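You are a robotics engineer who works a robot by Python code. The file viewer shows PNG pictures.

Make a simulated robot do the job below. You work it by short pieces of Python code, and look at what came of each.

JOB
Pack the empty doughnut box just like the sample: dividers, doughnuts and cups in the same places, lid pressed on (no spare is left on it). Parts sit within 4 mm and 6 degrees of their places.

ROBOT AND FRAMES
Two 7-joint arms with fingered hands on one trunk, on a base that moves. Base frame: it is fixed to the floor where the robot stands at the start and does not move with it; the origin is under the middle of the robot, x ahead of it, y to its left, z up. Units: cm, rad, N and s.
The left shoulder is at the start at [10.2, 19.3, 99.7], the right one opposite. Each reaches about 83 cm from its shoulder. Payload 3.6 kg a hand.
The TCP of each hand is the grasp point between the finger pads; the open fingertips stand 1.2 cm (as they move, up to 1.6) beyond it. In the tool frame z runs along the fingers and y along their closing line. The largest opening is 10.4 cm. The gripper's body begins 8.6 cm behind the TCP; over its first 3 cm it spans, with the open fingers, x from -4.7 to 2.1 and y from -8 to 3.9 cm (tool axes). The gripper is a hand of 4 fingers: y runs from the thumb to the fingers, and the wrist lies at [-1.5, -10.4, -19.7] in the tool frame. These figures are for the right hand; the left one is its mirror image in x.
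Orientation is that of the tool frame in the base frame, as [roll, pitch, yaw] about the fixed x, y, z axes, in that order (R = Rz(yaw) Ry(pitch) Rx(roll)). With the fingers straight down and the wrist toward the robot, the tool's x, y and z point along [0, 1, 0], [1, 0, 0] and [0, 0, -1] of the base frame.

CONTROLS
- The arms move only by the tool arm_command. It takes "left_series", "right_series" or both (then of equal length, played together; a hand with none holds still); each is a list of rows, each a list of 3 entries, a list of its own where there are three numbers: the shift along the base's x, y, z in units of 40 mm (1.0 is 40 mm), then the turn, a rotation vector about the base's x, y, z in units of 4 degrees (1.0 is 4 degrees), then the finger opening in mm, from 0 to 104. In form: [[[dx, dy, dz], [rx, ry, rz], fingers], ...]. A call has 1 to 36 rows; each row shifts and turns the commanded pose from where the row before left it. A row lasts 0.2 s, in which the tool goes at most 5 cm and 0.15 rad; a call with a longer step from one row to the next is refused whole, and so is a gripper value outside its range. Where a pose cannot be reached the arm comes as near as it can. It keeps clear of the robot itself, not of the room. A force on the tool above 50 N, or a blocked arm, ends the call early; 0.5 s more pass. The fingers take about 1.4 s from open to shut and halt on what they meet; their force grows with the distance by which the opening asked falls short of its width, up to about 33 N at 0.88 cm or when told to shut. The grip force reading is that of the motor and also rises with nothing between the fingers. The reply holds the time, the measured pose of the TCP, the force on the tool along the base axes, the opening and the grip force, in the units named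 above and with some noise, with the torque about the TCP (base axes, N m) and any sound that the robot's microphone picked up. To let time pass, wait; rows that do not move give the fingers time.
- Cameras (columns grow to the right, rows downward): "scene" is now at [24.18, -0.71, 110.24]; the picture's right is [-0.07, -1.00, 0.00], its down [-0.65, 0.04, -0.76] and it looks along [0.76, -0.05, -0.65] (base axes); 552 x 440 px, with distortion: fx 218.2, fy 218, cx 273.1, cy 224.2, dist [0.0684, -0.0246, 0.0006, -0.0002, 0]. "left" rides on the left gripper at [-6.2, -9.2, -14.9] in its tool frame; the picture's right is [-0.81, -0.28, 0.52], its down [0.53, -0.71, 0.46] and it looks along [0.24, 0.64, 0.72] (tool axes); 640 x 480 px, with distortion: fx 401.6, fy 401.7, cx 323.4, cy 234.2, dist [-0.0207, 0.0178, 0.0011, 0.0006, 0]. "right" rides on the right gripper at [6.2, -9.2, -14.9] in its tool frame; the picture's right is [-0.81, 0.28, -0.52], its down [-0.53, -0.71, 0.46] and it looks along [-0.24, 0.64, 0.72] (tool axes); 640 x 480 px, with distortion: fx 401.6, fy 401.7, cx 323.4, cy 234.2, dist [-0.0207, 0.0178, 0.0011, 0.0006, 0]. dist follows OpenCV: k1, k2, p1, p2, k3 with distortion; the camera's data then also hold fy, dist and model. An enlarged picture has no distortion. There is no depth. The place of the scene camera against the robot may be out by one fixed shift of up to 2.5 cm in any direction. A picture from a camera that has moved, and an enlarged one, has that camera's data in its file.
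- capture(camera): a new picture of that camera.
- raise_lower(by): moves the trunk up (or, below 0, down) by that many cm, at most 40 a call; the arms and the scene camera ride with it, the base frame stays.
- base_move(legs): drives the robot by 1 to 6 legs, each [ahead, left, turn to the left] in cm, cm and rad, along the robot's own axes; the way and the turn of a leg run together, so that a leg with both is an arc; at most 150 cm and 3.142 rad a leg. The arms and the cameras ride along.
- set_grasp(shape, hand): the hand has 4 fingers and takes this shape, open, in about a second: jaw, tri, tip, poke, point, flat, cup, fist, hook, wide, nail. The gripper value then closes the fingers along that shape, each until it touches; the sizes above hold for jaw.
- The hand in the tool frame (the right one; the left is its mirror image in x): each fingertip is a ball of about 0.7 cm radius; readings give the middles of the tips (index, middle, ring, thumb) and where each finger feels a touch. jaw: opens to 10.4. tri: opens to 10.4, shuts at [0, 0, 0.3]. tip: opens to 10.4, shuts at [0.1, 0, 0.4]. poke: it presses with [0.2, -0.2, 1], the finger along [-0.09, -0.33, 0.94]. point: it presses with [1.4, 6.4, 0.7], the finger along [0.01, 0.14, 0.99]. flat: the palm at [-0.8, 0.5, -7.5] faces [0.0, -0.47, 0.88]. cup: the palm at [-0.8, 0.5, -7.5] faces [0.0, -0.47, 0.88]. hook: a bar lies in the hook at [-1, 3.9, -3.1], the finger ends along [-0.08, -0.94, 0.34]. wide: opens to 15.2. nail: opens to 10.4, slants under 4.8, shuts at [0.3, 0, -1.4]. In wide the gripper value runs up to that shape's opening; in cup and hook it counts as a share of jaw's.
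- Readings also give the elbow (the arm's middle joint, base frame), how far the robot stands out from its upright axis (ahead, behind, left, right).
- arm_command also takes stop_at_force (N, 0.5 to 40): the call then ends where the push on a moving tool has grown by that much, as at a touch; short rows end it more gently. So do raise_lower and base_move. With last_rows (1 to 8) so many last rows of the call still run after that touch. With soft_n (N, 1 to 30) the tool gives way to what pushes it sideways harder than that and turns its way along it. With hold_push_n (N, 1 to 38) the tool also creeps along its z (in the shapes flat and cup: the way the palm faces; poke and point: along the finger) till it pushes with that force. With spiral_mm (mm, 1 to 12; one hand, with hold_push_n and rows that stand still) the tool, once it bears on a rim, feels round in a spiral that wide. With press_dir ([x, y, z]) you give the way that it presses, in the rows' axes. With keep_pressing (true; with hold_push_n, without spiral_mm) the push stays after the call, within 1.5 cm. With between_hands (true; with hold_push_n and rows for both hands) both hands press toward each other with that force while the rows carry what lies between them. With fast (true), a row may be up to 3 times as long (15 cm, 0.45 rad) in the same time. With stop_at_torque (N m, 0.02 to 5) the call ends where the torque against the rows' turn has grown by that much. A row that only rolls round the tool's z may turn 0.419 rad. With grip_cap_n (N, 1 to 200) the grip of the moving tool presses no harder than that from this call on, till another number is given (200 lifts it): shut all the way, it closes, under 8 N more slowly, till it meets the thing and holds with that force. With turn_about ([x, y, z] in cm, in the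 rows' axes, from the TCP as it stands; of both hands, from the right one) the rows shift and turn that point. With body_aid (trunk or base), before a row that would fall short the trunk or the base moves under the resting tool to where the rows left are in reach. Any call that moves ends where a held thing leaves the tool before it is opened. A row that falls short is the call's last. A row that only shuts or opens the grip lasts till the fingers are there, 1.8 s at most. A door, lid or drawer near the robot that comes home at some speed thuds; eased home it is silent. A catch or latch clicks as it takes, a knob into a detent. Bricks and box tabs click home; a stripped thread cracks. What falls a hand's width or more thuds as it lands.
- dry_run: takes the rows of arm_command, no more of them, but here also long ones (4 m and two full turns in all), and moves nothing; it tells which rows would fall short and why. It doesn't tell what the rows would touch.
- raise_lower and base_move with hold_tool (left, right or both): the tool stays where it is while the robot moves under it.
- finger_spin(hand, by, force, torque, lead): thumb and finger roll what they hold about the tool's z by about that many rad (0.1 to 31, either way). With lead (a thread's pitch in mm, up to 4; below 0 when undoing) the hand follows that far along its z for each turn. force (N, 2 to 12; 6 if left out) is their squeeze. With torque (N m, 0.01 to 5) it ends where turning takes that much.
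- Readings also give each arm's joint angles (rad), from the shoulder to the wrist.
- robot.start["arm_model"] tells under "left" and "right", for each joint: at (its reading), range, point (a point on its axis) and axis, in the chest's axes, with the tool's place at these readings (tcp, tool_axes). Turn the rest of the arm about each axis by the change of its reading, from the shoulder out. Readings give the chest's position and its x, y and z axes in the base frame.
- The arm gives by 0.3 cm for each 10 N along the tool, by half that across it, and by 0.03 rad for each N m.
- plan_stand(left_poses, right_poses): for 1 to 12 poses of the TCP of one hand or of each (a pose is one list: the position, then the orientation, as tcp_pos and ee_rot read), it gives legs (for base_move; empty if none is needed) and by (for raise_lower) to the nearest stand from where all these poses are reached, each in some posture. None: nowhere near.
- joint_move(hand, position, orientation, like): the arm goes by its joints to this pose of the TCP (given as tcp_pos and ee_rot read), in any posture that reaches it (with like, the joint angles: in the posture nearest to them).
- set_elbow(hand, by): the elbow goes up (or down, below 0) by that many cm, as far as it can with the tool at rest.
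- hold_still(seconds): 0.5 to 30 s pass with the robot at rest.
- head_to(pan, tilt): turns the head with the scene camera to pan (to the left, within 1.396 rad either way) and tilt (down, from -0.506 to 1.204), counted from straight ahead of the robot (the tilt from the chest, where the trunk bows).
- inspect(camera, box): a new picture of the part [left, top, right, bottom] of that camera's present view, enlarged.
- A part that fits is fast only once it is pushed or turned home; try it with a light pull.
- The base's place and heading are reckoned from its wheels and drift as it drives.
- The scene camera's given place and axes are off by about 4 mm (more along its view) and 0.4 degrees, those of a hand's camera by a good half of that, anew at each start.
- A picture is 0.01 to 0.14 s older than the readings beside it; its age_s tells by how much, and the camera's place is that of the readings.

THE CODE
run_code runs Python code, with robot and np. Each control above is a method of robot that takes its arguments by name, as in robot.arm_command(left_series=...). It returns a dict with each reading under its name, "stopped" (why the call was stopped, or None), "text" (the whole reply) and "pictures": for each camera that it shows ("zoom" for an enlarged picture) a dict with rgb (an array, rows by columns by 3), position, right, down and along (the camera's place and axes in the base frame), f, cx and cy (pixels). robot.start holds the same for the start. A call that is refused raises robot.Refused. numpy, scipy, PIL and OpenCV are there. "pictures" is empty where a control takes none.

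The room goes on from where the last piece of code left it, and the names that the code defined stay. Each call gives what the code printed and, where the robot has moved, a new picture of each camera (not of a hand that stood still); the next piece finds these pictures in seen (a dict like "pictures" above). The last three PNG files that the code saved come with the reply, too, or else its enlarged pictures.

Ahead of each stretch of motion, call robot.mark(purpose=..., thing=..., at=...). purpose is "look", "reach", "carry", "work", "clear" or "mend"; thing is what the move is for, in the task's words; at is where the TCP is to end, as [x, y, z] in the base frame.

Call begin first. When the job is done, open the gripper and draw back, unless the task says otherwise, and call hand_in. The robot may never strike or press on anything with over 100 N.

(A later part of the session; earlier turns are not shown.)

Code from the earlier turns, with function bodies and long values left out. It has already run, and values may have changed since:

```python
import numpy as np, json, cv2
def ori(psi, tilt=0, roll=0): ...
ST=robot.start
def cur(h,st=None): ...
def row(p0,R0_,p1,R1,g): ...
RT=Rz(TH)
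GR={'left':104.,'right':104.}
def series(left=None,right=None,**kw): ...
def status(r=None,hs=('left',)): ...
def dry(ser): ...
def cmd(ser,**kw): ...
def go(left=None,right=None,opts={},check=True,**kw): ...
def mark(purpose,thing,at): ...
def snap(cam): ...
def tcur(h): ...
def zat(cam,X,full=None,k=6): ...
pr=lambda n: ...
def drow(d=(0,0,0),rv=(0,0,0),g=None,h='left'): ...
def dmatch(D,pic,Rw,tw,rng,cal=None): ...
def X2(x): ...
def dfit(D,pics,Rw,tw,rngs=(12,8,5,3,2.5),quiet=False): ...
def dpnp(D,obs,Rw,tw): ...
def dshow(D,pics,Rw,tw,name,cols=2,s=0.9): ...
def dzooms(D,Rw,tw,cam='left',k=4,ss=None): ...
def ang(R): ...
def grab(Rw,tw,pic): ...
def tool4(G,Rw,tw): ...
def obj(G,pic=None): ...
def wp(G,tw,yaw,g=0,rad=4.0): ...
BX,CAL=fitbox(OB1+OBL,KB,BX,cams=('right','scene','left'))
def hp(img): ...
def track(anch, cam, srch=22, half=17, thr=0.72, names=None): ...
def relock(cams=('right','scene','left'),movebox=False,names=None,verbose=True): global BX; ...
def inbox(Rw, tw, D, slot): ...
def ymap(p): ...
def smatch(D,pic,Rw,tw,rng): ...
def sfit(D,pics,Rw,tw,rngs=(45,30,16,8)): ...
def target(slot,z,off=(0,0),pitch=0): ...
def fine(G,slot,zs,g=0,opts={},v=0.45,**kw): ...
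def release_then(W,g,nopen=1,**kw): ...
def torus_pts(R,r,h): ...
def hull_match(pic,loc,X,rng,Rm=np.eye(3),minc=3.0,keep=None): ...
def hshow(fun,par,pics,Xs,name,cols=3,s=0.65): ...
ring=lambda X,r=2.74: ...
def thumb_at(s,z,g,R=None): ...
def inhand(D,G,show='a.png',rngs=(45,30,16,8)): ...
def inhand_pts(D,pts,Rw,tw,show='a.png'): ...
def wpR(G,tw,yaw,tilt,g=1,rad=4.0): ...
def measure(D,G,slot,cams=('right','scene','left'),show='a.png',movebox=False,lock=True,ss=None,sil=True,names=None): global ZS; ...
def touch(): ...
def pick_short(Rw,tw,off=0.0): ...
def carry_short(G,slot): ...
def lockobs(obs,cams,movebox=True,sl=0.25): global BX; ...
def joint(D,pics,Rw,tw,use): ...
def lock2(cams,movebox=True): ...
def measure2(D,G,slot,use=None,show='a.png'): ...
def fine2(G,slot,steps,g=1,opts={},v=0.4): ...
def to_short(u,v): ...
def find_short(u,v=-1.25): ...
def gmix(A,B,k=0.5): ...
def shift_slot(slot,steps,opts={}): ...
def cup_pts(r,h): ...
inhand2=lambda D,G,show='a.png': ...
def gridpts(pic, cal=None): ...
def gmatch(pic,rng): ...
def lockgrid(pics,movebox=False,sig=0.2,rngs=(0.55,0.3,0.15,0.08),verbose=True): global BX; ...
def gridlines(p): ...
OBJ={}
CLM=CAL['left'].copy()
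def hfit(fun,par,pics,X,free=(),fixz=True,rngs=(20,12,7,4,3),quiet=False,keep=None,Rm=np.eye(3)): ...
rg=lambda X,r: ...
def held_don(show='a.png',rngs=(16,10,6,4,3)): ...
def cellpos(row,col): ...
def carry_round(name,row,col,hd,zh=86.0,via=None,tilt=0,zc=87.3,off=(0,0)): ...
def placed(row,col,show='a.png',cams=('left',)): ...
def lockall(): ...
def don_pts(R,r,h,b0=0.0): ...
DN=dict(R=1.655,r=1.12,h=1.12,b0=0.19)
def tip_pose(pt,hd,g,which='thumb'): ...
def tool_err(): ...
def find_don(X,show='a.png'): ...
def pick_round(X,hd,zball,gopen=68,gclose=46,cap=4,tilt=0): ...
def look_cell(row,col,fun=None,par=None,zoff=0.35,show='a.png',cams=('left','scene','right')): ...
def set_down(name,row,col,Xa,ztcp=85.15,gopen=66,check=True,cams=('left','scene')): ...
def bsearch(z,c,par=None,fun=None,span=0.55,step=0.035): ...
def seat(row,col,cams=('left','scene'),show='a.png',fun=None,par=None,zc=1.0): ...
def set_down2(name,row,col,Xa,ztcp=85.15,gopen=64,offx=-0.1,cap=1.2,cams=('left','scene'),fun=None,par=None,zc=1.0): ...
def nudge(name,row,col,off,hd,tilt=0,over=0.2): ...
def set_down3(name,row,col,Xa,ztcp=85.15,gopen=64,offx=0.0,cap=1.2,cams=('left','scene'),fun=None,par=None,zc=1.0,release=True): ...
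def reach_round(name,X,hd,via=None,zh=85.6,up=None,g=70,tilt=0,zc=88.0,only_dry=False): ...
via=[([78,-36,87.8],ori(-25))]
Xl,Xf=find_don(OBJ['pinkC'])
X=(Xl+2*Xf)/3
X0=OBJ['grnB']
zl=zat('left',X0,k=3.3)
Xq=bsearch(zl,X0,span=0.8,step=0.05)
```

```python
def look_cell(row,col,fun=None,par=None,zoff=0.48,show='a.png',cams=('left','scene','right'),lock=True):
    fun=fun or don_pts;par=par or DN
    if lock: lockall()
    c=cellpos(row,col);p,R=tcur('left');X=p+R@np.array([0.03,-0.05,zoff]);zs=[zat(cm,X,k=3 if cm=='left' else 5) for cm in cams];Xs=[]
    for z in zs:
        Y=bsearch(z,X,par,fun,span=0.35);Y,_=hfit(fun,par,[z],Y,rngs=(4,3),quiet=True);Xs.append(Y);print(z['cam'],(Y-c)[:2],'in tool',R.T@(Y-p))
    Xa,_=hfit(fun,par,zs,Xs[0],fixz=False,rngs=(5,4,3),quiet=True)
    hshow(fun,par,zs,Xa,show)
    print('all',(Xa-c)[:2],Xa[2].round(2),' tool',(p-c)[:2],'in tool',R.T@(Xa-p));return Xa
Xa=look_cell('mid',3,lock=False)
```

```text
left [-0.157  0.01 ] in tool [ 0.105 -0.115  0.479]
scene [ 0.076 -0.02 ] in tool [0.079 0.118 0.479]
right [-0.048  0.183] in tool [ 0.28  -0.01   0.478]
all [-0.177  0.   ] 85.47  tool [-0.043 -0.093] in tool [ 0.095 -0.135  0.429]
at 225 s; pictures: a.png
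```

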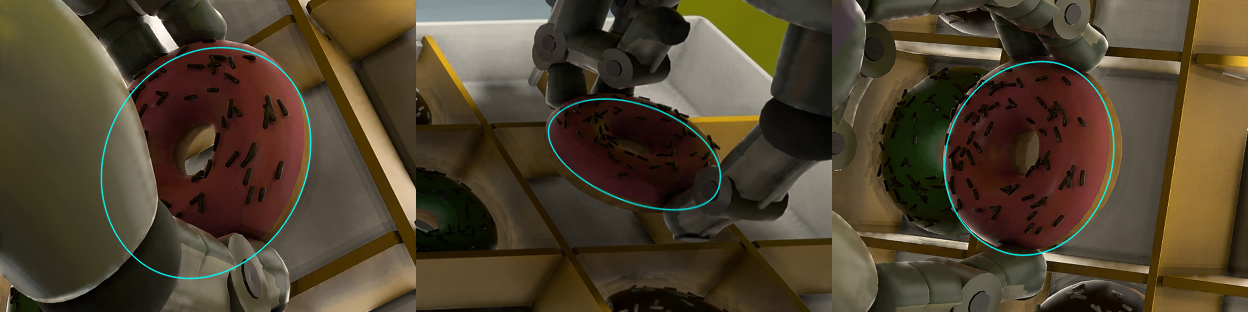

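```python
Xa=cellpos('mid',3)+[-0.08,0.05,5]
out=set_down3('pink doughnut','mid',3,Xa,offx=-0.08)
```

```text
>> left joints allow a turn about the tool's z of: [2.618, -0.175]
left t 226.4 p [ 61.835 -63.905  85.468] hd/tilt/roll [-1.048 -0.058 -0.498] F [ 0.064 -0.535 -0.8  ] M [-0.039 -0.031  0.01 ] w 4.95 gf 3.4
>> left joints allow a turn about the tool's z of: [2.618, -0.175]
left t 227.3 p [ 61.81  -63.742  85.216] hd/tilt/roll [-1.039 -0.058 -0.42 ] F [ 0.309 -0.393 -1.1  ] M [-0.016  0.056  0.02 ] w 4.85 gf 1.1
resid [0.019 0.165 0.066] [[-0.69, 2.41, 0.39], [0.85, 2.46, 0.45], None, [0.14, -2.75, 0.28]]
>> left joints allow a turn about the tool's z of: [2.618, -0.175]
left t 228.5 p [ 61.811 -63.745  85.235] hd/tilt/roll [-1.036 -0.053 -0.433] F [ 0.367  0.212 -0.4  ] M [ 0.022  0.004 -0.01 ] w 6.78 gf 0.1
grid right n 351 in<0.04 0.95 box moved [ 0.001  0.    -0.003]
grid scene n 355 in<0.04 0.99 cal [-0.087 -0.036  0.227 -0.242 -0.144  0.569]
grid left n 166 in<0.04 1.00 cal [ 0.222  0.244  0.036 -0.233 -0.202  0.129]
mid 3 left offset [-0.16   0.334]
mid 3 scene offset [-0.133  0.292]
at 229 s; pictures: scene, left, a.png
```

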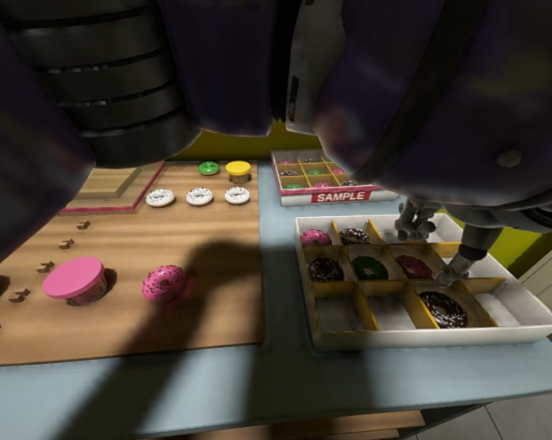

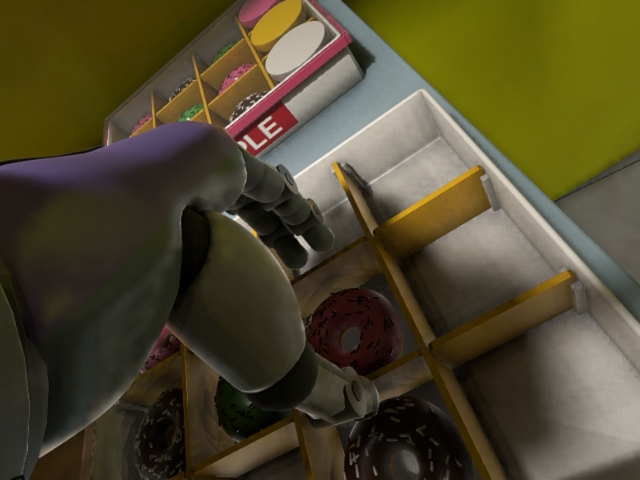

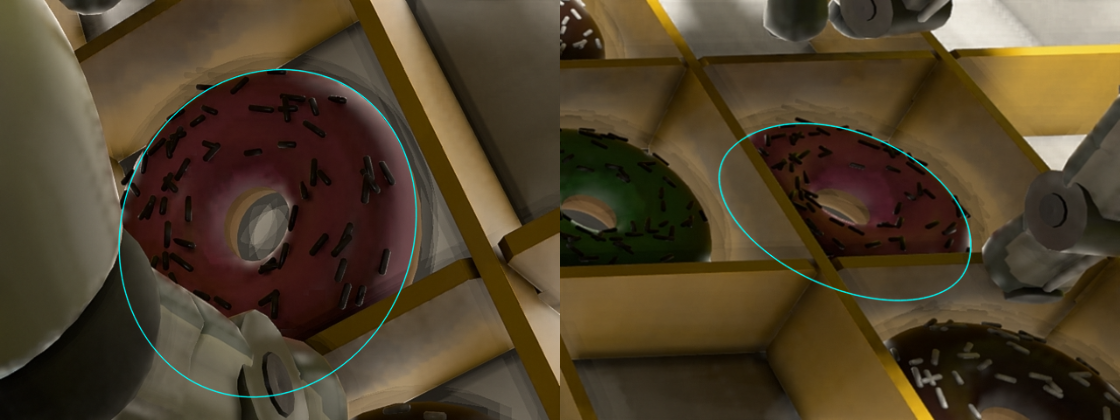

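```python
out=nudge('pink doughnut','mid',3,(-0.145,0.31),0,over=0.15)
```

```text
>> left joints allow a turn about the tool's z of: [2.443, -0.175]
left t 230.1 p [ 64.95  -63.702  84.034] hd/tilt/roll [-1.203 -0.077  0.148] F [-0.219 -0.045  0.8  ] M [ 0.019 -0.005  0.03 ] w 5.25 gf 0.0
>> left joints allow a turn about the tool's z of: [2.443, -0.175]
left t 232.0 p [ 65.225 -63.65   82.894] hd/tilt/roll [-1.251 -0.005  0.041] F [-0.94   0.355  1.5  ] M [-0.002  0.032 -0.04 ] w 5.18 gf 0.2
[[-0.82, 3.26, 0.34], [0.94, 3.31, 0.41], [2.47, -0.7, -5.63], [-0.02, -3.38, 0.25]] [None, None, None, [-0.21, -3.12, 0.82]]
grid right n 377 in<0.04 0.98 box moved [ 0.    -0.014 -0.01 ]
grid scene n 368 in<0.04 0.99 cal [-0.084 -0.035  0.209 -0.251 -0.147  0.567]
grid left n 125 in<0.04 0.98 cal [ 0.206  0.218  0.13  -0.227 -0.172  0.177]
mid 3 left offset [-0.171  0.01 ]
mid 3 scene offset [-0.042 -0.053]
at 232 s; pictures: scene, left, a.png
```

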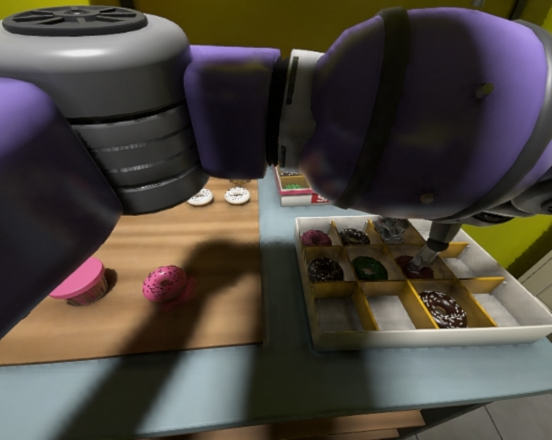

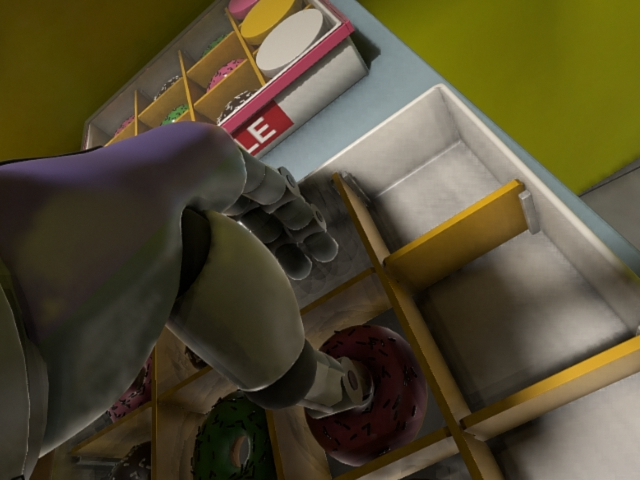

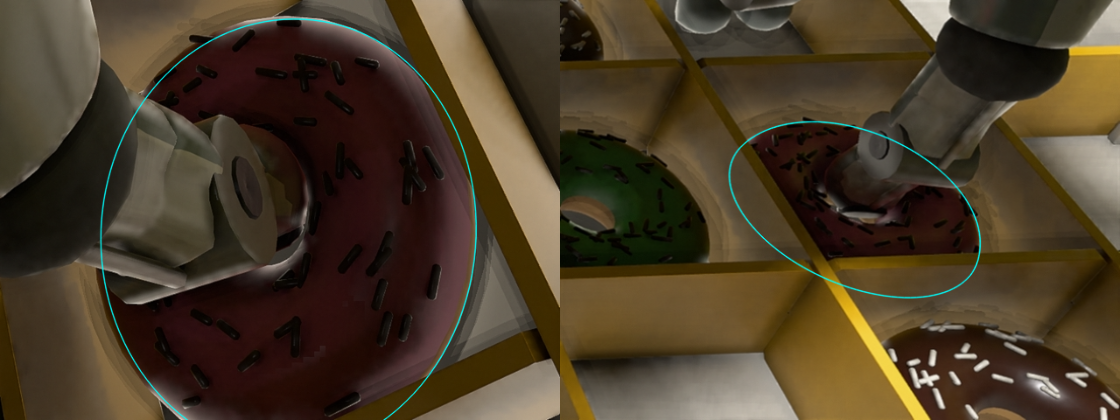

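```python
print(dry({'left_series':[row(*cur('left'),RT@np.r_[OBJ['grnB'][:2],82.45],RT@ori(0),60)]}))
reach_round('green doughnut',OBJ['grnB']-[0.1,0,0],0,via=[([77,-44,88.2],ori(0))],zc=87.8)
Xl,Xf=find_don(OBJ['grnB'])
```

```text
every row is in reach
>> left joints allow a turn about the tool's z of: [0.524, -0.524]
left t 236.0 p [ 96.611 -28.757  85.38 ] hd/tilt/roll [-0.359  0.01  -0.111] F [0.252 0.554 0.1  ] M [-0.024  0.027  0.02 ] w 6.89 gf 0.0
[ 96.736 -28.684  81.97 ] {'R': 1.655, 'r': 1.12, 'h': 1.12, 'b0': 0.19} n 75 in<1.5 0.81
[ 96.636 -28.712  82.156] {'R': 1.655, 'r': 1.12, 'h': 1.12, 'b0': 0.19} n 90 in<1.5 0.96
at 236 s; pictures: scene, left, a.png
```

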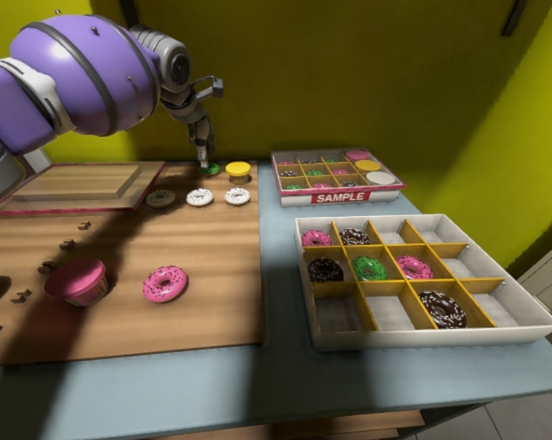

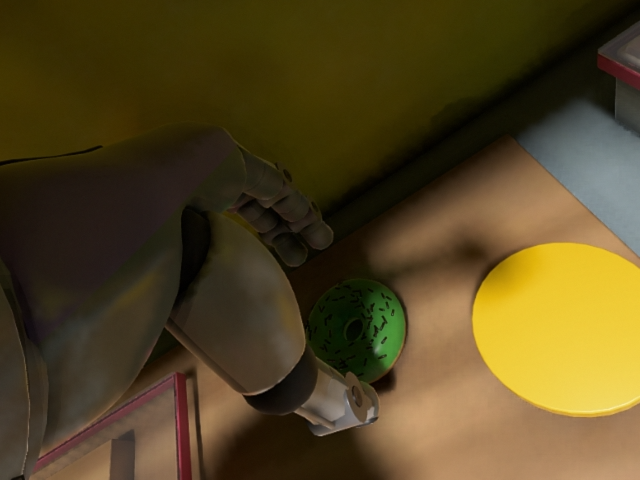

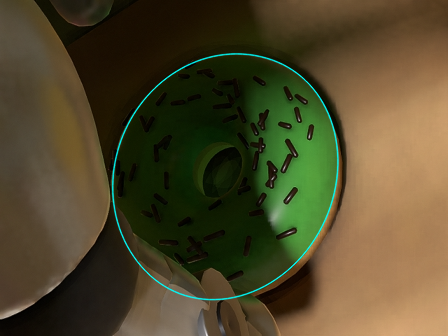

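```python
X=(Xl+2*Xf)/3;X[2]=81.97
CP={'r':2.97,'h':0.7}
Y0=np.array([91.8,-36.8,84.75]);zy=[snap('left'),zat('scene',Y0,k=6)]
Yc,pp=hfit(cup_pts,CP,zy,Y0,fixz=False,rngs=(30,20,10,5,3));hshow(cup_pts,CP,zy,Yc,'b.png',2,0.8);OBJ['cupY']=Yc
pick_round(X,0,82.15)
carry_round('green doughnut','far',3,-90,zh=86.1,zc=87.6,via=[([77,-39,87.8],ori(-20))])
Xa=look_cell('far',3)
```

```text
[ 91.806 -36.709  84.682] {'r': 2.97, 'h': 0.7} n 220 in<1.5 1.0
>> left joints allow a turn about the tool's z of: [0.524, -0.524]
left t 237.7 p [ 96.817 -28.719  82.567] hd/tilt/roll [ 0.346  0.075 -0.048] F [-0.799  0.11   0.   ] M [ 0.029 -0.008  0.   ] w 6.85 gf 0.0
>> left joints allow a turn about the tool's z of: [0.524, -0.524]
left t 239.2 p [ 96.809 -28.708  82.576] hd/tilt/roll [ 0.347  0.071 -0.055] F [ 0.792 -0.523 -0.2  ] M [ 0.003  0.01  -0.02 ] w 4.92 gf 4.1
[[-0.9, 3.13, 0.45], [0.78, 3.21, 0.33], [2.47, -0.71, -6.12], [-0.06, -3.27, 0.31]] [[-0.83, 2.62, 0.37], [0.72, 2.53, 0.4], None, [0.11, -2.77, 0.3]]
>> left joints allow a turn about the tool's z of: [0.524, -1.745]
left t 244.7 p [ 68.287 -63.909  86.081] hd/tilt/roll [-91.302  -0.039   0.159] F [ 1.025  0.347 -0.6  ] M [-0.022 -0.004 -0.01 ] w 4.86 gf 4.2
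[[-0.9, 3.13, 0.45], [0.73, 3.06, 0.39], [2.5, -0.6, -6.27], [-0.09, -3.39, 0.28]] [[-0.84, 2.55, 0.36], [0.66, 2.52, 0.37], None, [0.11, -2.8, 0.36]]
grid right n 361 in<0.04 0.99 box moved [-0.022 -0.004  0.024]
grid scene n 282 in<0.04 1.00 cal [-0.069 -0.027  0.209 -0.24  -0.139  0.575]
grid left n 108 in<0.04 1.00 cal [ 0.033  0.224  0.213 -0.206 -0.129  0.181]
left [0.11  0.046] in tool [ 0.052 -0.113  0.48 ]
scene [-0.169  0.145] in tool [-0.228 -0.206  0.479]
right [ 0.047 -0.377] in tool [-0.001  0.312  0.48 ]
all [0.114 0.017] 85.55  tool [ 0.054 -0.066] in tool [ 0.057 -0.083  0.526]
at 245 s; pictures: scene, left, b.png, a.png
```

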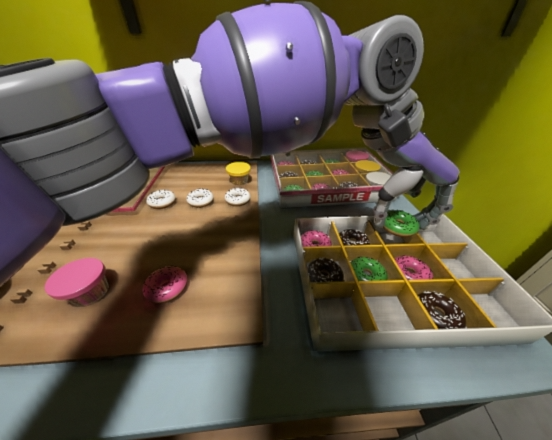

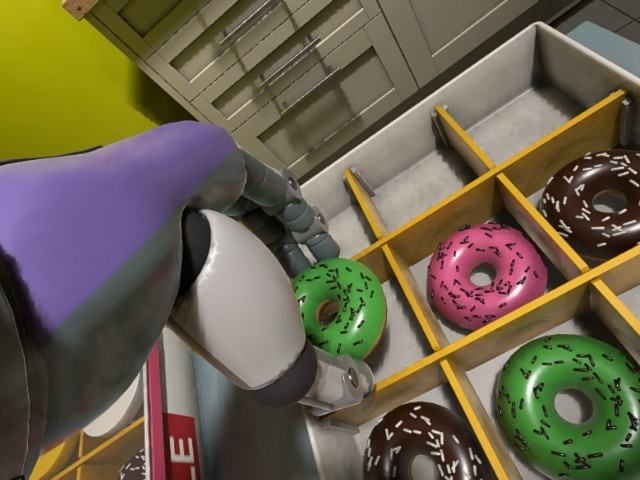

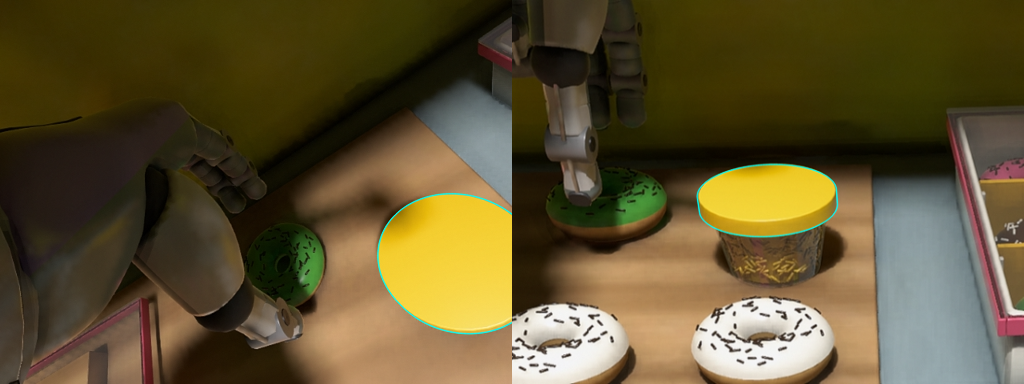

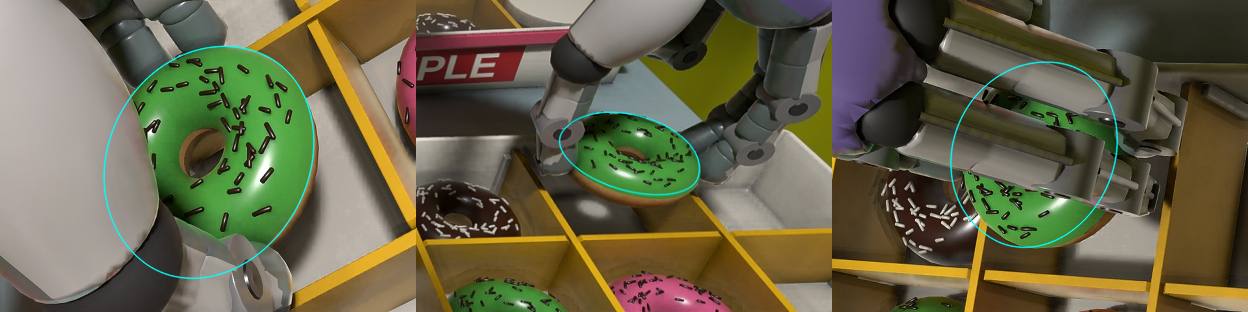

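```python
def set_down3(name,row,col,Xa,ztcp=85.15,gopen=64,offx=0.0,cap=1.2,cams=('left','scene'),fun=None,par=None,zc=1.0,release=True):
    p,R=tcur('left');tg=np.r_[(p-(Xa-cellpos(row,col)-offx*R[:,0]))[:2],ztcp];d=tg-p
    d1=np.r_[d[:2]*0.8,d[2]+0.3];n=max(2,int(np.ceil(abs(d1[2])/0.35)))
    r=cmd({'left_series':[drow(d1/n)]*n},stop_at_force=2);status(r)
    p2,_=tcur('left');d2=tg-p2;d2[:2]*=0.4
    r=cmd({'left_series':[drow(d2/2)]*2},stop_at_force=2,grip_cap_n=cap);status(r);print('resid',tcur('left')[0]-tg,touch())
    if not release: return
    mark('clear',name,tg)
    r=cmd({'left_series':[drow(g=gopen)]});status(r)
    lockall();return seat(row,col,cams,fun=fun,par=par,zc=zc)
Xa=cellpos('far',3)+[0.01,0.03,5]
out=set_down3('green doughnut','far',3,Xa,offx=-0.08)
```

```text
>> left joints allow a turn about the tool's z of: [0.524, -1.745]
left t 245.6 p [ 68.29  -63.817  85.386] hd/tilt/roll [-91.311  -0.034   0.197] F [-0.019  0.316 -0.9  ] M [ 0.01  -0.003 -0.02 ] w 4.86 gf 3.8
>> left joints allow a turn about the tool's z of: [0.698, -1.745]
left t 246.5 p [ 68.314 -63.915  85.239] hd/tilt/roll [-91.249  -0.144   0.109] F [-0.019  0.316 -0.4  ] M [-0.01  -0.039  0.05 ] w 4.89 gf 1.0
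resid [0.117 0.022 0.089] [[-0.64, 2.58, 0.34], [0.77, 2.54, 0.39], None, [0.09, -2.76, 0.3]]
>> left joints allow a turn about the tool's z of: [0.698, -1.745]
left t 247.8 p [ 68.318 -63.904  85.248] hd/tilt/roll [-91.241  -0.148   0.11 ] F [-0.167  0.148 -0.5  ] M [-0.037 -0.021  0.   ] w 6.74 gf 0.0
grid right n 397 in<0.04 0.99 box moved [ 0.02   0.016 -0.013]
grid scene n 352 in<0.04 1.00 cal [-0.073 -0.032  0.222 -0.236 -0.119  0.576]
grid left n 116 in<0.04 1.00 cal [ 0.041  0.197  0.194 -0.23  -0.136  0.158]
far 3 left offset [ 0.131 -0.226]
far 3 scene offset [ 0.135 -0.265]
at 248 s; pictures: scene, left, a.png
```

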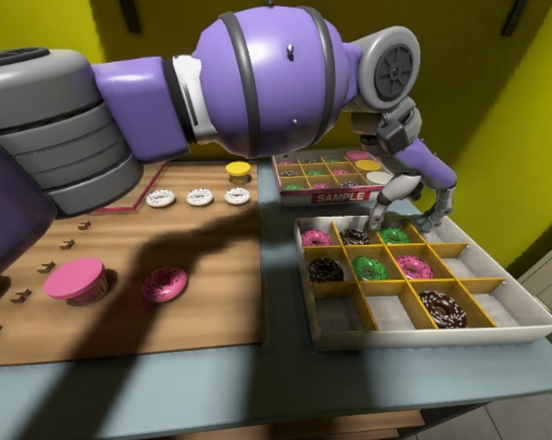

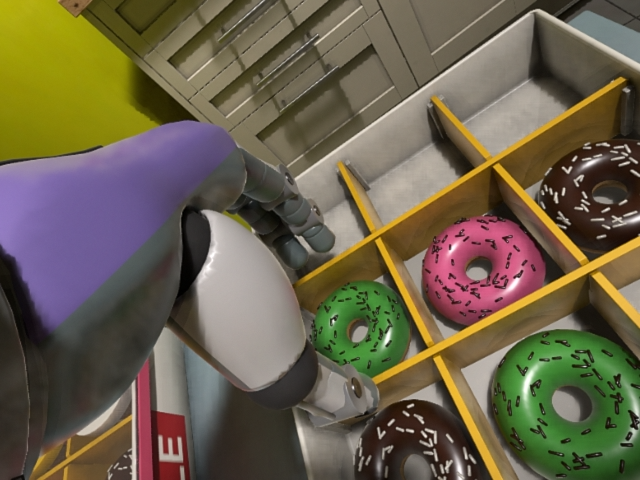

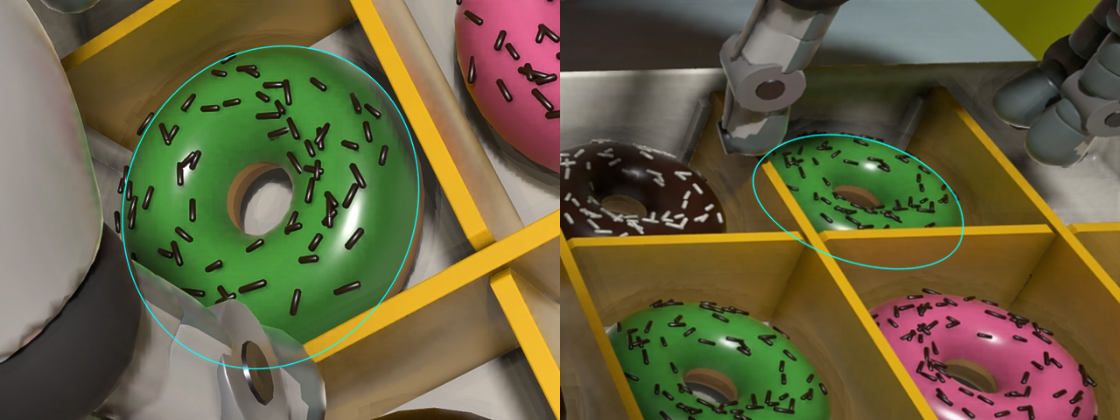

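```python
OBJ['grnC']=np.array([57.5,4.2,81.97])
via=[([69,-28,88.6],ori(-60))]
print(reach_round('green doughnut',OBJ['grnC'],-30,via=via,zc=88.0,zh=86.0,only_dry=True))
print(dry({'left_series':[row(*cur('left'),RT@np.r_[OBJ['grnC'][:2],82.45],RT@ori(-30),60)]}))
```

```text
every row is in reach
every row is in reach
at 248 s; pictures: scene
```

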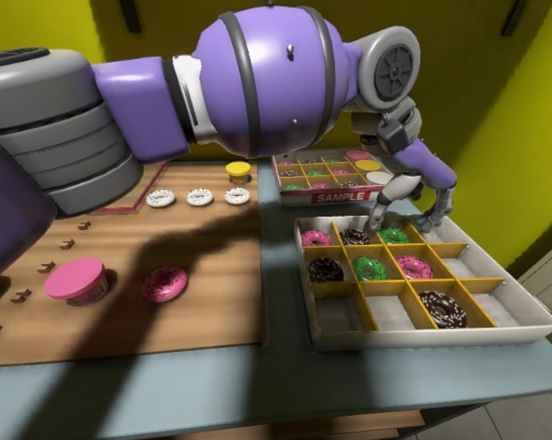

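```python
reach_round('green doughnut',OBJ['grnC'],-30,via=via,zc=88.0,zh=86.0)
Xl,Xf=find_don(OBJ['grnC'])
```

```text
>> left joints allow a turn about the tool's z of: [1.571, -1.92]
left t 253.0 p [57.342  4.41  85.907] hd/tilt/roll [-30.14    0.133  -0.131] F [ 0.509 -0.033  0.3  ] M [ 0.002 -0.032  0.   ] w 6.81 gf 0.1
[57.375  3.789 81.97 ] {'R': 1.655, 'r': 1.12, 'h': 1.12, 'b0': 0.19} n 58 in<1.5 0.88
[57.288  3.79  82.105] {'R': 1.655, 'r': 1.12, 'h': 1.12, 'b0': 0.19} n 61 in<1.5 0.82
at 253 s; pictures: scene, left, a.png
```

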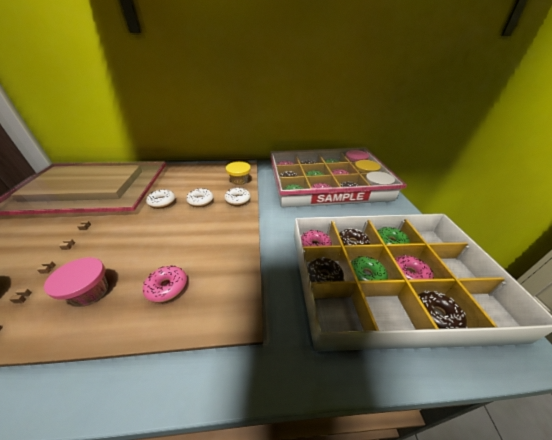

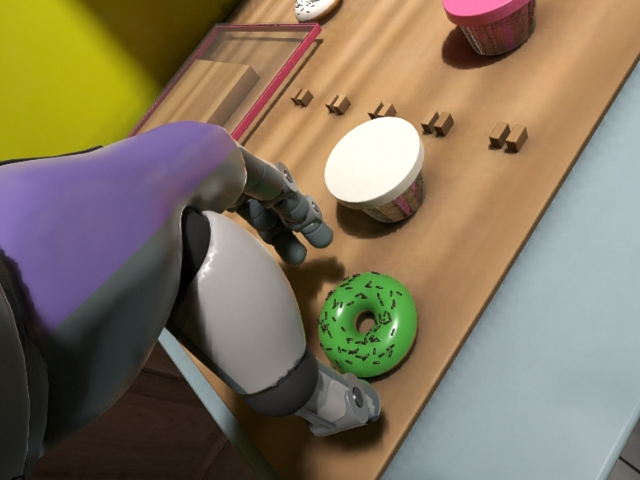

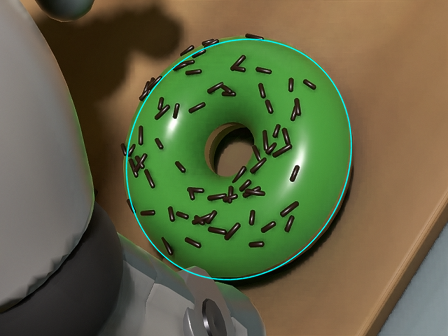

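```python
X0=np.array([57.35,3.8,81.97]);zl=zat('left',X0,k=3.3);Xq=bsearch(zl,X0,span=0.5,step=0.035);Xq,_=hfit(don_pts,DN,[zl],Xq,rngs=(5,3))
Y0=np.array([61.5,-4.1,84.7]);zw=zat('left',Y0,k=3);Yw,_=hfit(cup_pts,CP,[zw],Y0,rngs=(30,20,10,5,3));OBJ['cupW']=Yw
Y0=np.array([61.3,-18.2,84.7]);zp=zat('scene',Y0,k=5);Yp,_=hfit(cup_pts,CP,[zp],Y0,rngs=(30,20,10,5,3));OBJ['cupP']=Yp
hshow(don_pts,DN,[zl],Xq,'a.png',1,0.8);hshow(cup_pts,CP,[zw],Yw,'b.png',1,0.8);hshow(cup_pts,CP,[zp],Yp,'c.png',1,0.8)
for hd in (-90,-45,0): print(hd,dry({'left_series':[row(*cur('left'),RT@np.r_[cellpos('near',1)[:2],85.6],RT@ori(hd),60)]}))
```

```text
[57.436  3.766 81.97 ] {'R': 1.655, 'r': 1.12, 'h': 1.12, 'b0': 0.19} n 81 in<1.5 0.83
[61.6   -3.984 84.7  ] {'r': 2.97, 'h': 0.7} n 115 in<1.5 0.82
[ 61.746 -17.871  84.7  ] {'r': 2.97, 'h': 0.7} n 93 in<1.5 0.94
-90 every row is in reach
-45 left hand would fall short: row 1 (row 1: joint 4 at its end (1 is at the shoulder); short by 33.3 cm and 0.157 rad; another posture of the arm reaches the last pose; with body_aid the robot looks for a place from which the rows are in reach)
0 left hand would fall short: row 1 (row 1: joint 4 at its end (1 is at the shoulder); short by 37.5 cm and 0.367 rad; another posture of the arm reaches the last pose; with body_aid the robot looks for a place from which the rows are in reach)
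at 253 s; pictures: scene, a.png, b.png, c.png
```

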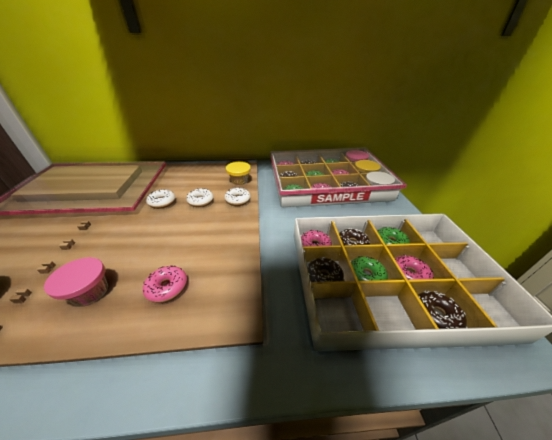

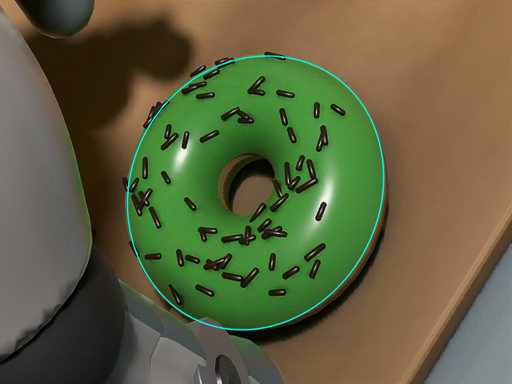

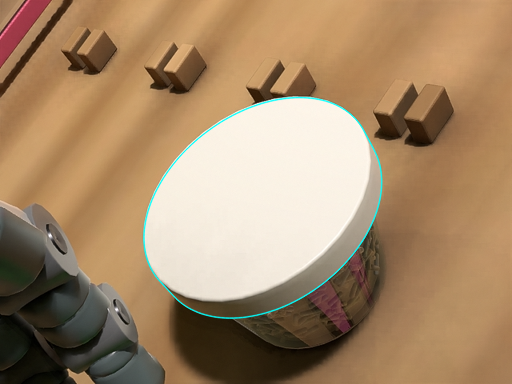

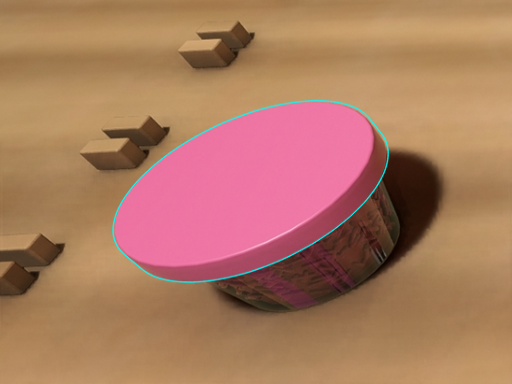

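```python
X=np.array([57.4,3.78,81.97])
pick_round(X,-18,82.15)
carry_round('green doughnut','near',1,-90,zh=86.4,zc=88.0,via=[([65,-22,88.2],ori(-70))])
Xa=look_cell('near',1)
```

```text
>> left joints allow a turn about the tool's z of: [2.618, -1.745]
left t 255.2 p [57.566  3.49  82.605] hd/tilt/roll [-18.35   -0.052   0.029] F [ 0.702 -0.085  0.8  ] M [ 0.012 -0.034  0.02 ] w 6.71 gf 0.0
>> left joints allow a turn about the tool's z of: [2.618, -1.745]
left t 256.5 p [57.56   3.485 82.639] hd/tilt/roll [-18.339  -0.028   0.036] F [-0.019  0.316  0.   ] M [0.03  0.033 0.01 ] w 4.9 gf 4.0
[[-0.85, 3.01, 0.38], [0.94, 3.13, 0.36], [2.52, -0.74, -5.94], [0.12, -3.52, 0.31]] [[-0.68, 2.46, 0.39], [0.63, 2.54, 0.41], None, [0.08, -2.93, 0.29]]
>> left joints allow a turn about the tool's z of: [3.142, -2.967]
left t 261.9 p [ 55.455 -50.575  86.292] hd/tilt/roll [-90.981   0.076   0.18 ] F [ 0.747 -0.304  0.3  ] M [ 0.003  0.01  -0.02 ] w 4.93 gf 4.0
[[-0.85, 3.01, 0.38], [0.96, 2.93, 0.41], [2.52, -0.56, -6.17], [-0.1, -3.5, 0.28]] [[-0.76, 2.43, 0.39], [0.72, 2.51, 0.43], None, [0.11, -2.78, 0.34]]
grid right n 430 in<0.04 0.97 box moved [ 0.001  0.009 -0.008]
grid scene n 206 in<0.04 1.00 cal [-0.076 -0.031  0.22  -0.242 -0.121  0.572]
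grid left n 44 in<0.04 1.00 cal [ 0.118  0.254  0.12  -0.175 -0.149  0.23 ]
left [0.049 0.206] in tool [ 0.132 -0.248  0.48 ]
scene [0.03  0.148] in tool [ 0.114 -0.189  0.48 ]
right [ 0.191 -0.287] in tool [0.282 0.243 0.481]
all [0.067 0.141] 85.73  tool [-0.089 -0.039] in tool [ 0.151 -0.183  0.558]
at 262 s; pictures: scene, left, a.png
```

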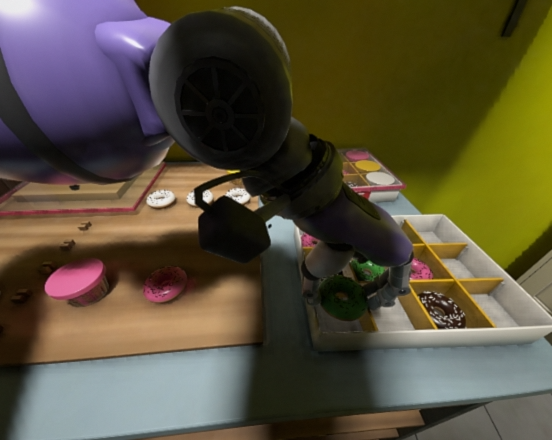

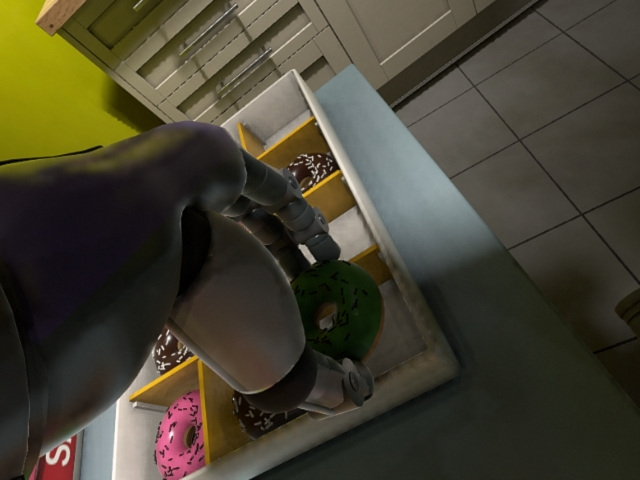

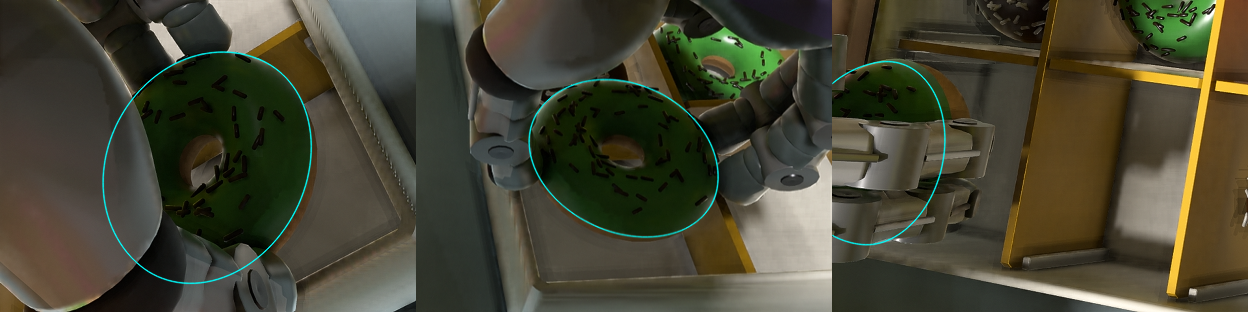

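```python
out=set_down3('green doughnut','near',1,Xa,ztcp=85.65,offx=-0.08)
```

```text
>> left joints allow a turn about the tool's z of: [3.142, -2.967]
left t 262.7 p [ 55.482 -50.675  86.11 ] hd/tilt/roll [-90.947   0.164   0.308] F [-0.193  0.052 -0.5  ] M [ 0.003  0.01  -0.01 ] w 4.93 gf 4.5
>> left joints allow a turn about the tool's z of: [3.142, -2.967]
left t 263.5 p [ 55.413 -50.727  85.622] hd/tilt/roll [-91.043   0.031   0.338] F [0.219 0.045 0.1  ] M [-0.008 -0.029  0.03 ] w 4.94 gf 1.7
resid [ 0.105 -0.013 -0.028] [[-0.68, 2.34, 0.39], [0.66, 2.51, 0.46], None, [0.06, -2.93, 0.32]]
>> left joints allow a turn about the tool's z of: [3.142, -2.967]
left t 264.7 p [ 55.418 -50.731  85.646] hd/tilt/roll [-91.04    0.046   0.356] F [-0.16   0.561  0.1  ] M [-0.01   0.003  0.   ] w 6.23 gf 0.1
grid right n 393 in<0.04 0.98 box moved [-0.007 -0.004  0.003]
grid scene n 194 in<0.04 0.98 cal [-0.084 -0.029  0.216 -0.244 -0.125  0.566]
grid left n 63 in<0.04 1.00 cal [ 0.158  0.249  0.096 -0.191 -0.168  0.223]
near 1 left offset [ 0.009 -0.039]
near 1 scene offset [ 0.05  -0.026]
at 265 s; pictures: scene, left, a.png
```

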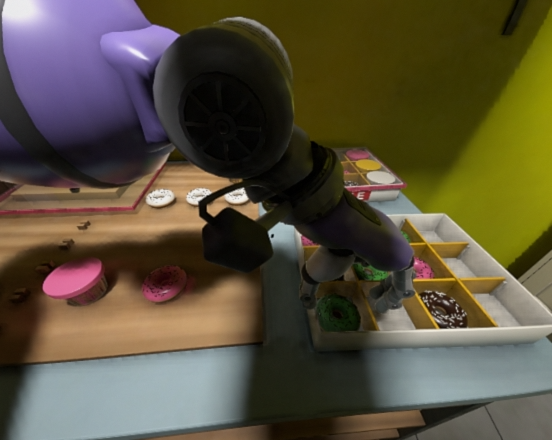

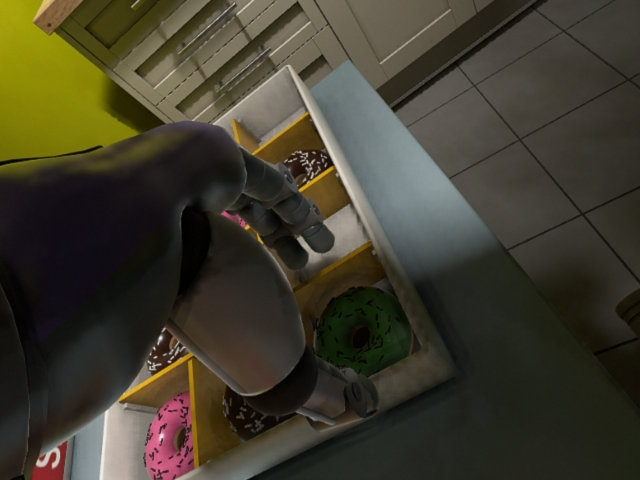

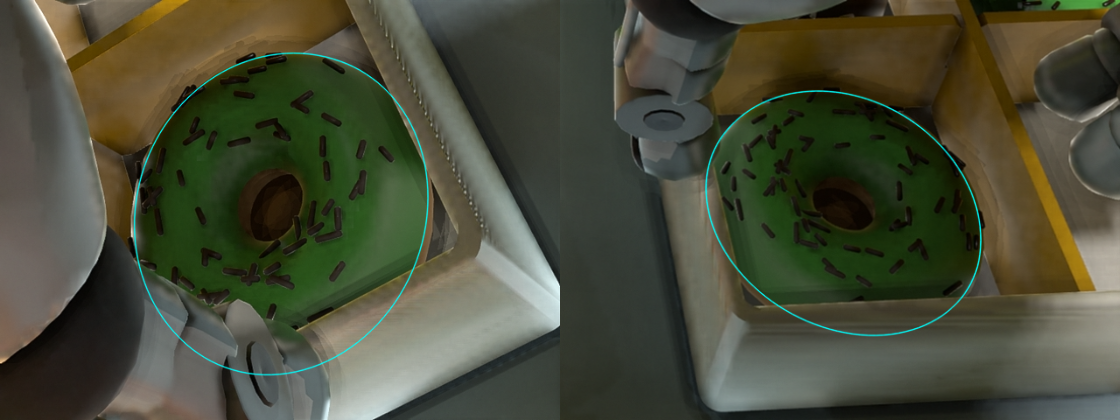

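```python
print(dry({'left_series':[row(*cur('left'),RT@np.r_[OBJ['pinkA'][:2],82.45],RT@ori(-90),60)]}))
reach_round('pink doughnut',OBJ['pinkA'],-90,zc=87.6,zh=86.0)
Xl,Xf=find_don(OBJ['pinkA'])
```

```text
every row is in reach
>> left joints allow a turn about the tool's z of: [2.793, -1.047]
left t 267.2 p [ 61.418 -27.933  85.868] hd/tilt/roll [-90.145  -0.114  -0.039] F [-0.398  0.831 -0.5  ] M [-0.026  0.017 -0.03 ] w 6.8 gf 0.1
[ 61.474 -27.898  81.97 ] {'R': 1.655, 'r': 1.12, 'h': 1.12, 'b0': 0.19} n 78 in<1.5 0.91
[ 61.458 -27.848  82.071] {'R': 1.655, 'r': 1.12, 'h': 1.12, 'b0': 0.19} n 92 in<1.5 0.96
at 267 s; pictures: scene, left, a.png
```

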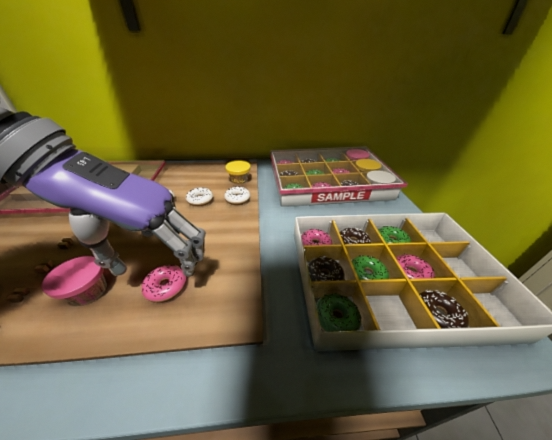

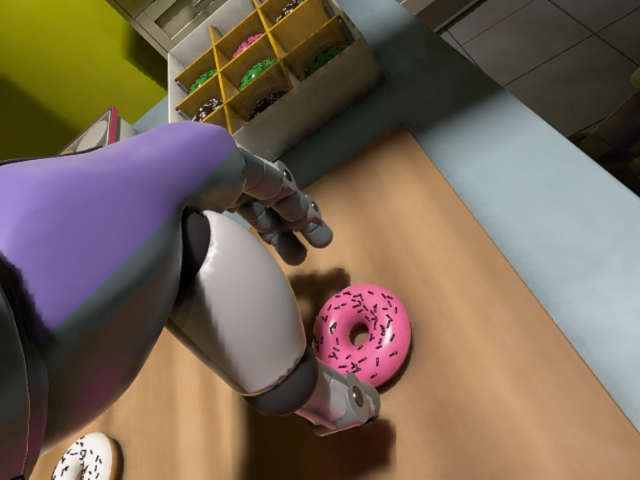

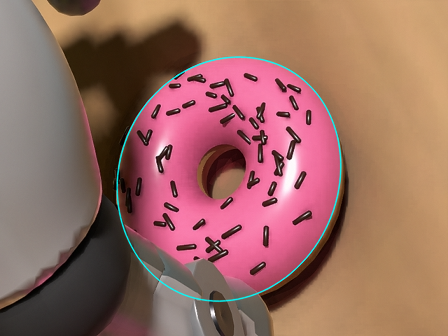

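```python
X=(Xl+Xf)/2;X[2]=81.97
pick_round(X,-90,82.15,gopen=66)
carry_round('pink doughnut','near',2,-90,zh=86.1,zc=87.4)
Xa=look_cell('near',2,cams=('left','scene'))
```

```text
>> left joints allow a turn about the tool's z of: [2.967, -1.047]
left t 269.3 p [ 61.339 -28.128  82.566] hd/tilt/roll [-89.596  -0.008   0.069] F [-0.888  0.549  0.4  ] M [-0.007  0.012 -0.04 ] w 6.53 gf 0.1
>> left joints allow a turn about the tool's z of: [2.967, -1.047]
left t 270.6 p [ 61.346 -28.127  82.573] hd/tilt/roll [-89.604  -0.026   0.063] F [-0.695  0.497  0.7  ] M [-0.012 -0.007  0.03 ] w 4.95 gf 4.4
[[-0.88, 3.11, 0.35], [0.95, 3.24, 0.41], [2.46, -0.69, -6.01], [-0.1, -3.26, 0.36]] [[-0.6, 2.44, 0.36], [0.8, 2.71, 0.4], None, [-0.08, -2.6, 0.29]]
>> left joints allow a turn about the tool's z of: [2.094, -2.618]
left t 274.1 p [ 55.646 -56.871  86.2  ] hd/tilt/roll [-91.611   0.215  -0.418] F [0.928 0.373 0.4  ] M [0.001 0.041 0.02 ] w 4.91 gf 4.1
[[-0.88, 3.11, 0.35], [0.95, 3.24, 0.41], [2.62, -0.45, -6.19], [0.01, -3.32, 0.24]] [[-0.57, 2.51, 0.42], [0.89, 2.7, 0.43], None, [0.02, -2.74, 0.22]]
grid right n 388 in<0.04 0.97 box moved [0.011 0.018 0.016]
grid scene n 112 in<0.04 0.97 cal [-0.08  -0.029  0.214 -0.24  -0.122  0.568]
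grid left n 54 in<0.04 1.00 cal [ 0.139  0.212  0.152 -0.178 -0.159  0.251]
left [0.454 0.219] in tool [ 0.213 -0.074  0.479]
scene [0.392 0.238] in tool [ 0.15  -0.091  0.479]
all [0.449 0.219] 85.73  tool [0.243 0.152] in tool [ 0.207 -0.074  0.472]
at 274 s; pictures: scene, left, a.png
```

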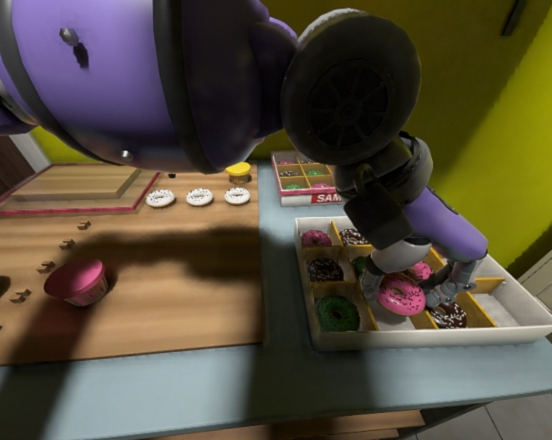

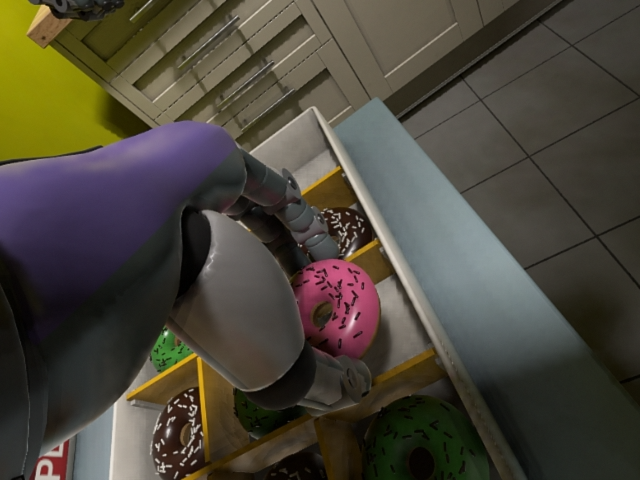

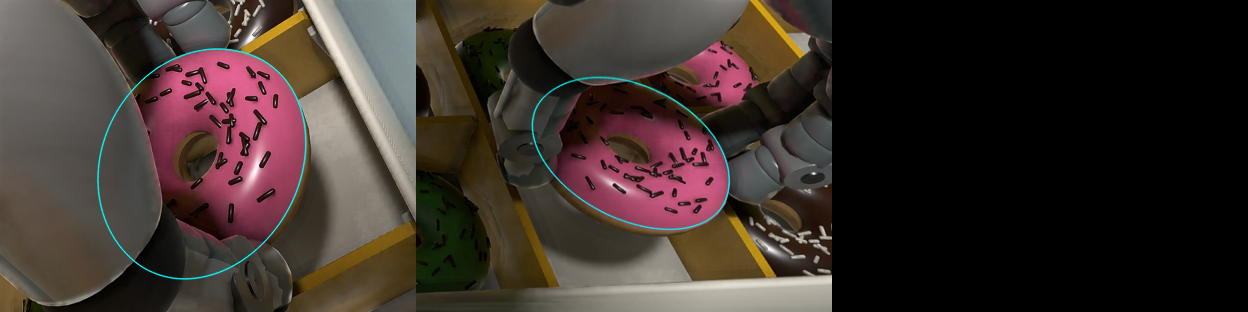

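```python
out=set_down3('pink doughnut','near',2,Xa,ztcp=85.15,offx=-0.1)
```

```text
>> left joints allow a turn about the tool's z of: [2.094, -2.443]
left t 275.0 p [ 55.013 -57.167  85.409] hd/tilt/roll [-91.58    0.405  -0.345] F [0.226 0.457 0.6  ] M [ 0.039 -0.01  -0.06 ] w 4.86 gf 4.0
>> left joints allow a turn about the tool's z of: [2.094, -2.443]
left t 275.9 p [ 55.083 -57.045  85.129] hd/tilt/roll [-91.598   0.309  -0.286] F [-0.335  0.297 -0.5  ] M [-0.025 -0.055 -0.02 ] w 4.96 gf 1.5
resid [-0.015  0.042 -0.021] [None, [0.75, 2.67, 0.36], None, [-0.02, -2.74, 0.3]]
>> left joints allow a turn about the tool's z of: [2.094, -2.443]
left t 277.1 p [ 55.083 -57.04   85.136] hd/tilt/roll [-91.578   0.298  -0.298] F [-0.631 -0.038  0.2  ] M [0.024 0.014 0.03 ] w 6.51 gf 0.0
grid right n 400 in<0.04 0.98 box moved [-0.    -0.022 -0.02 ]
grid scene n 125 in<0.04 1.00 cal [-0.083 -0.041  0.211 -0.242 -0.117  0.572]
grid left n 44 in<0.04 1.00 cal [ 0.034  0.203  0.116 -0.179 -0.117  0.259]
near 2 left offset [ 0.083 -0.057]
near 2 scene offset [ 0.141 -0.102]
at 277 s; pictures: scene, left, a.png
```

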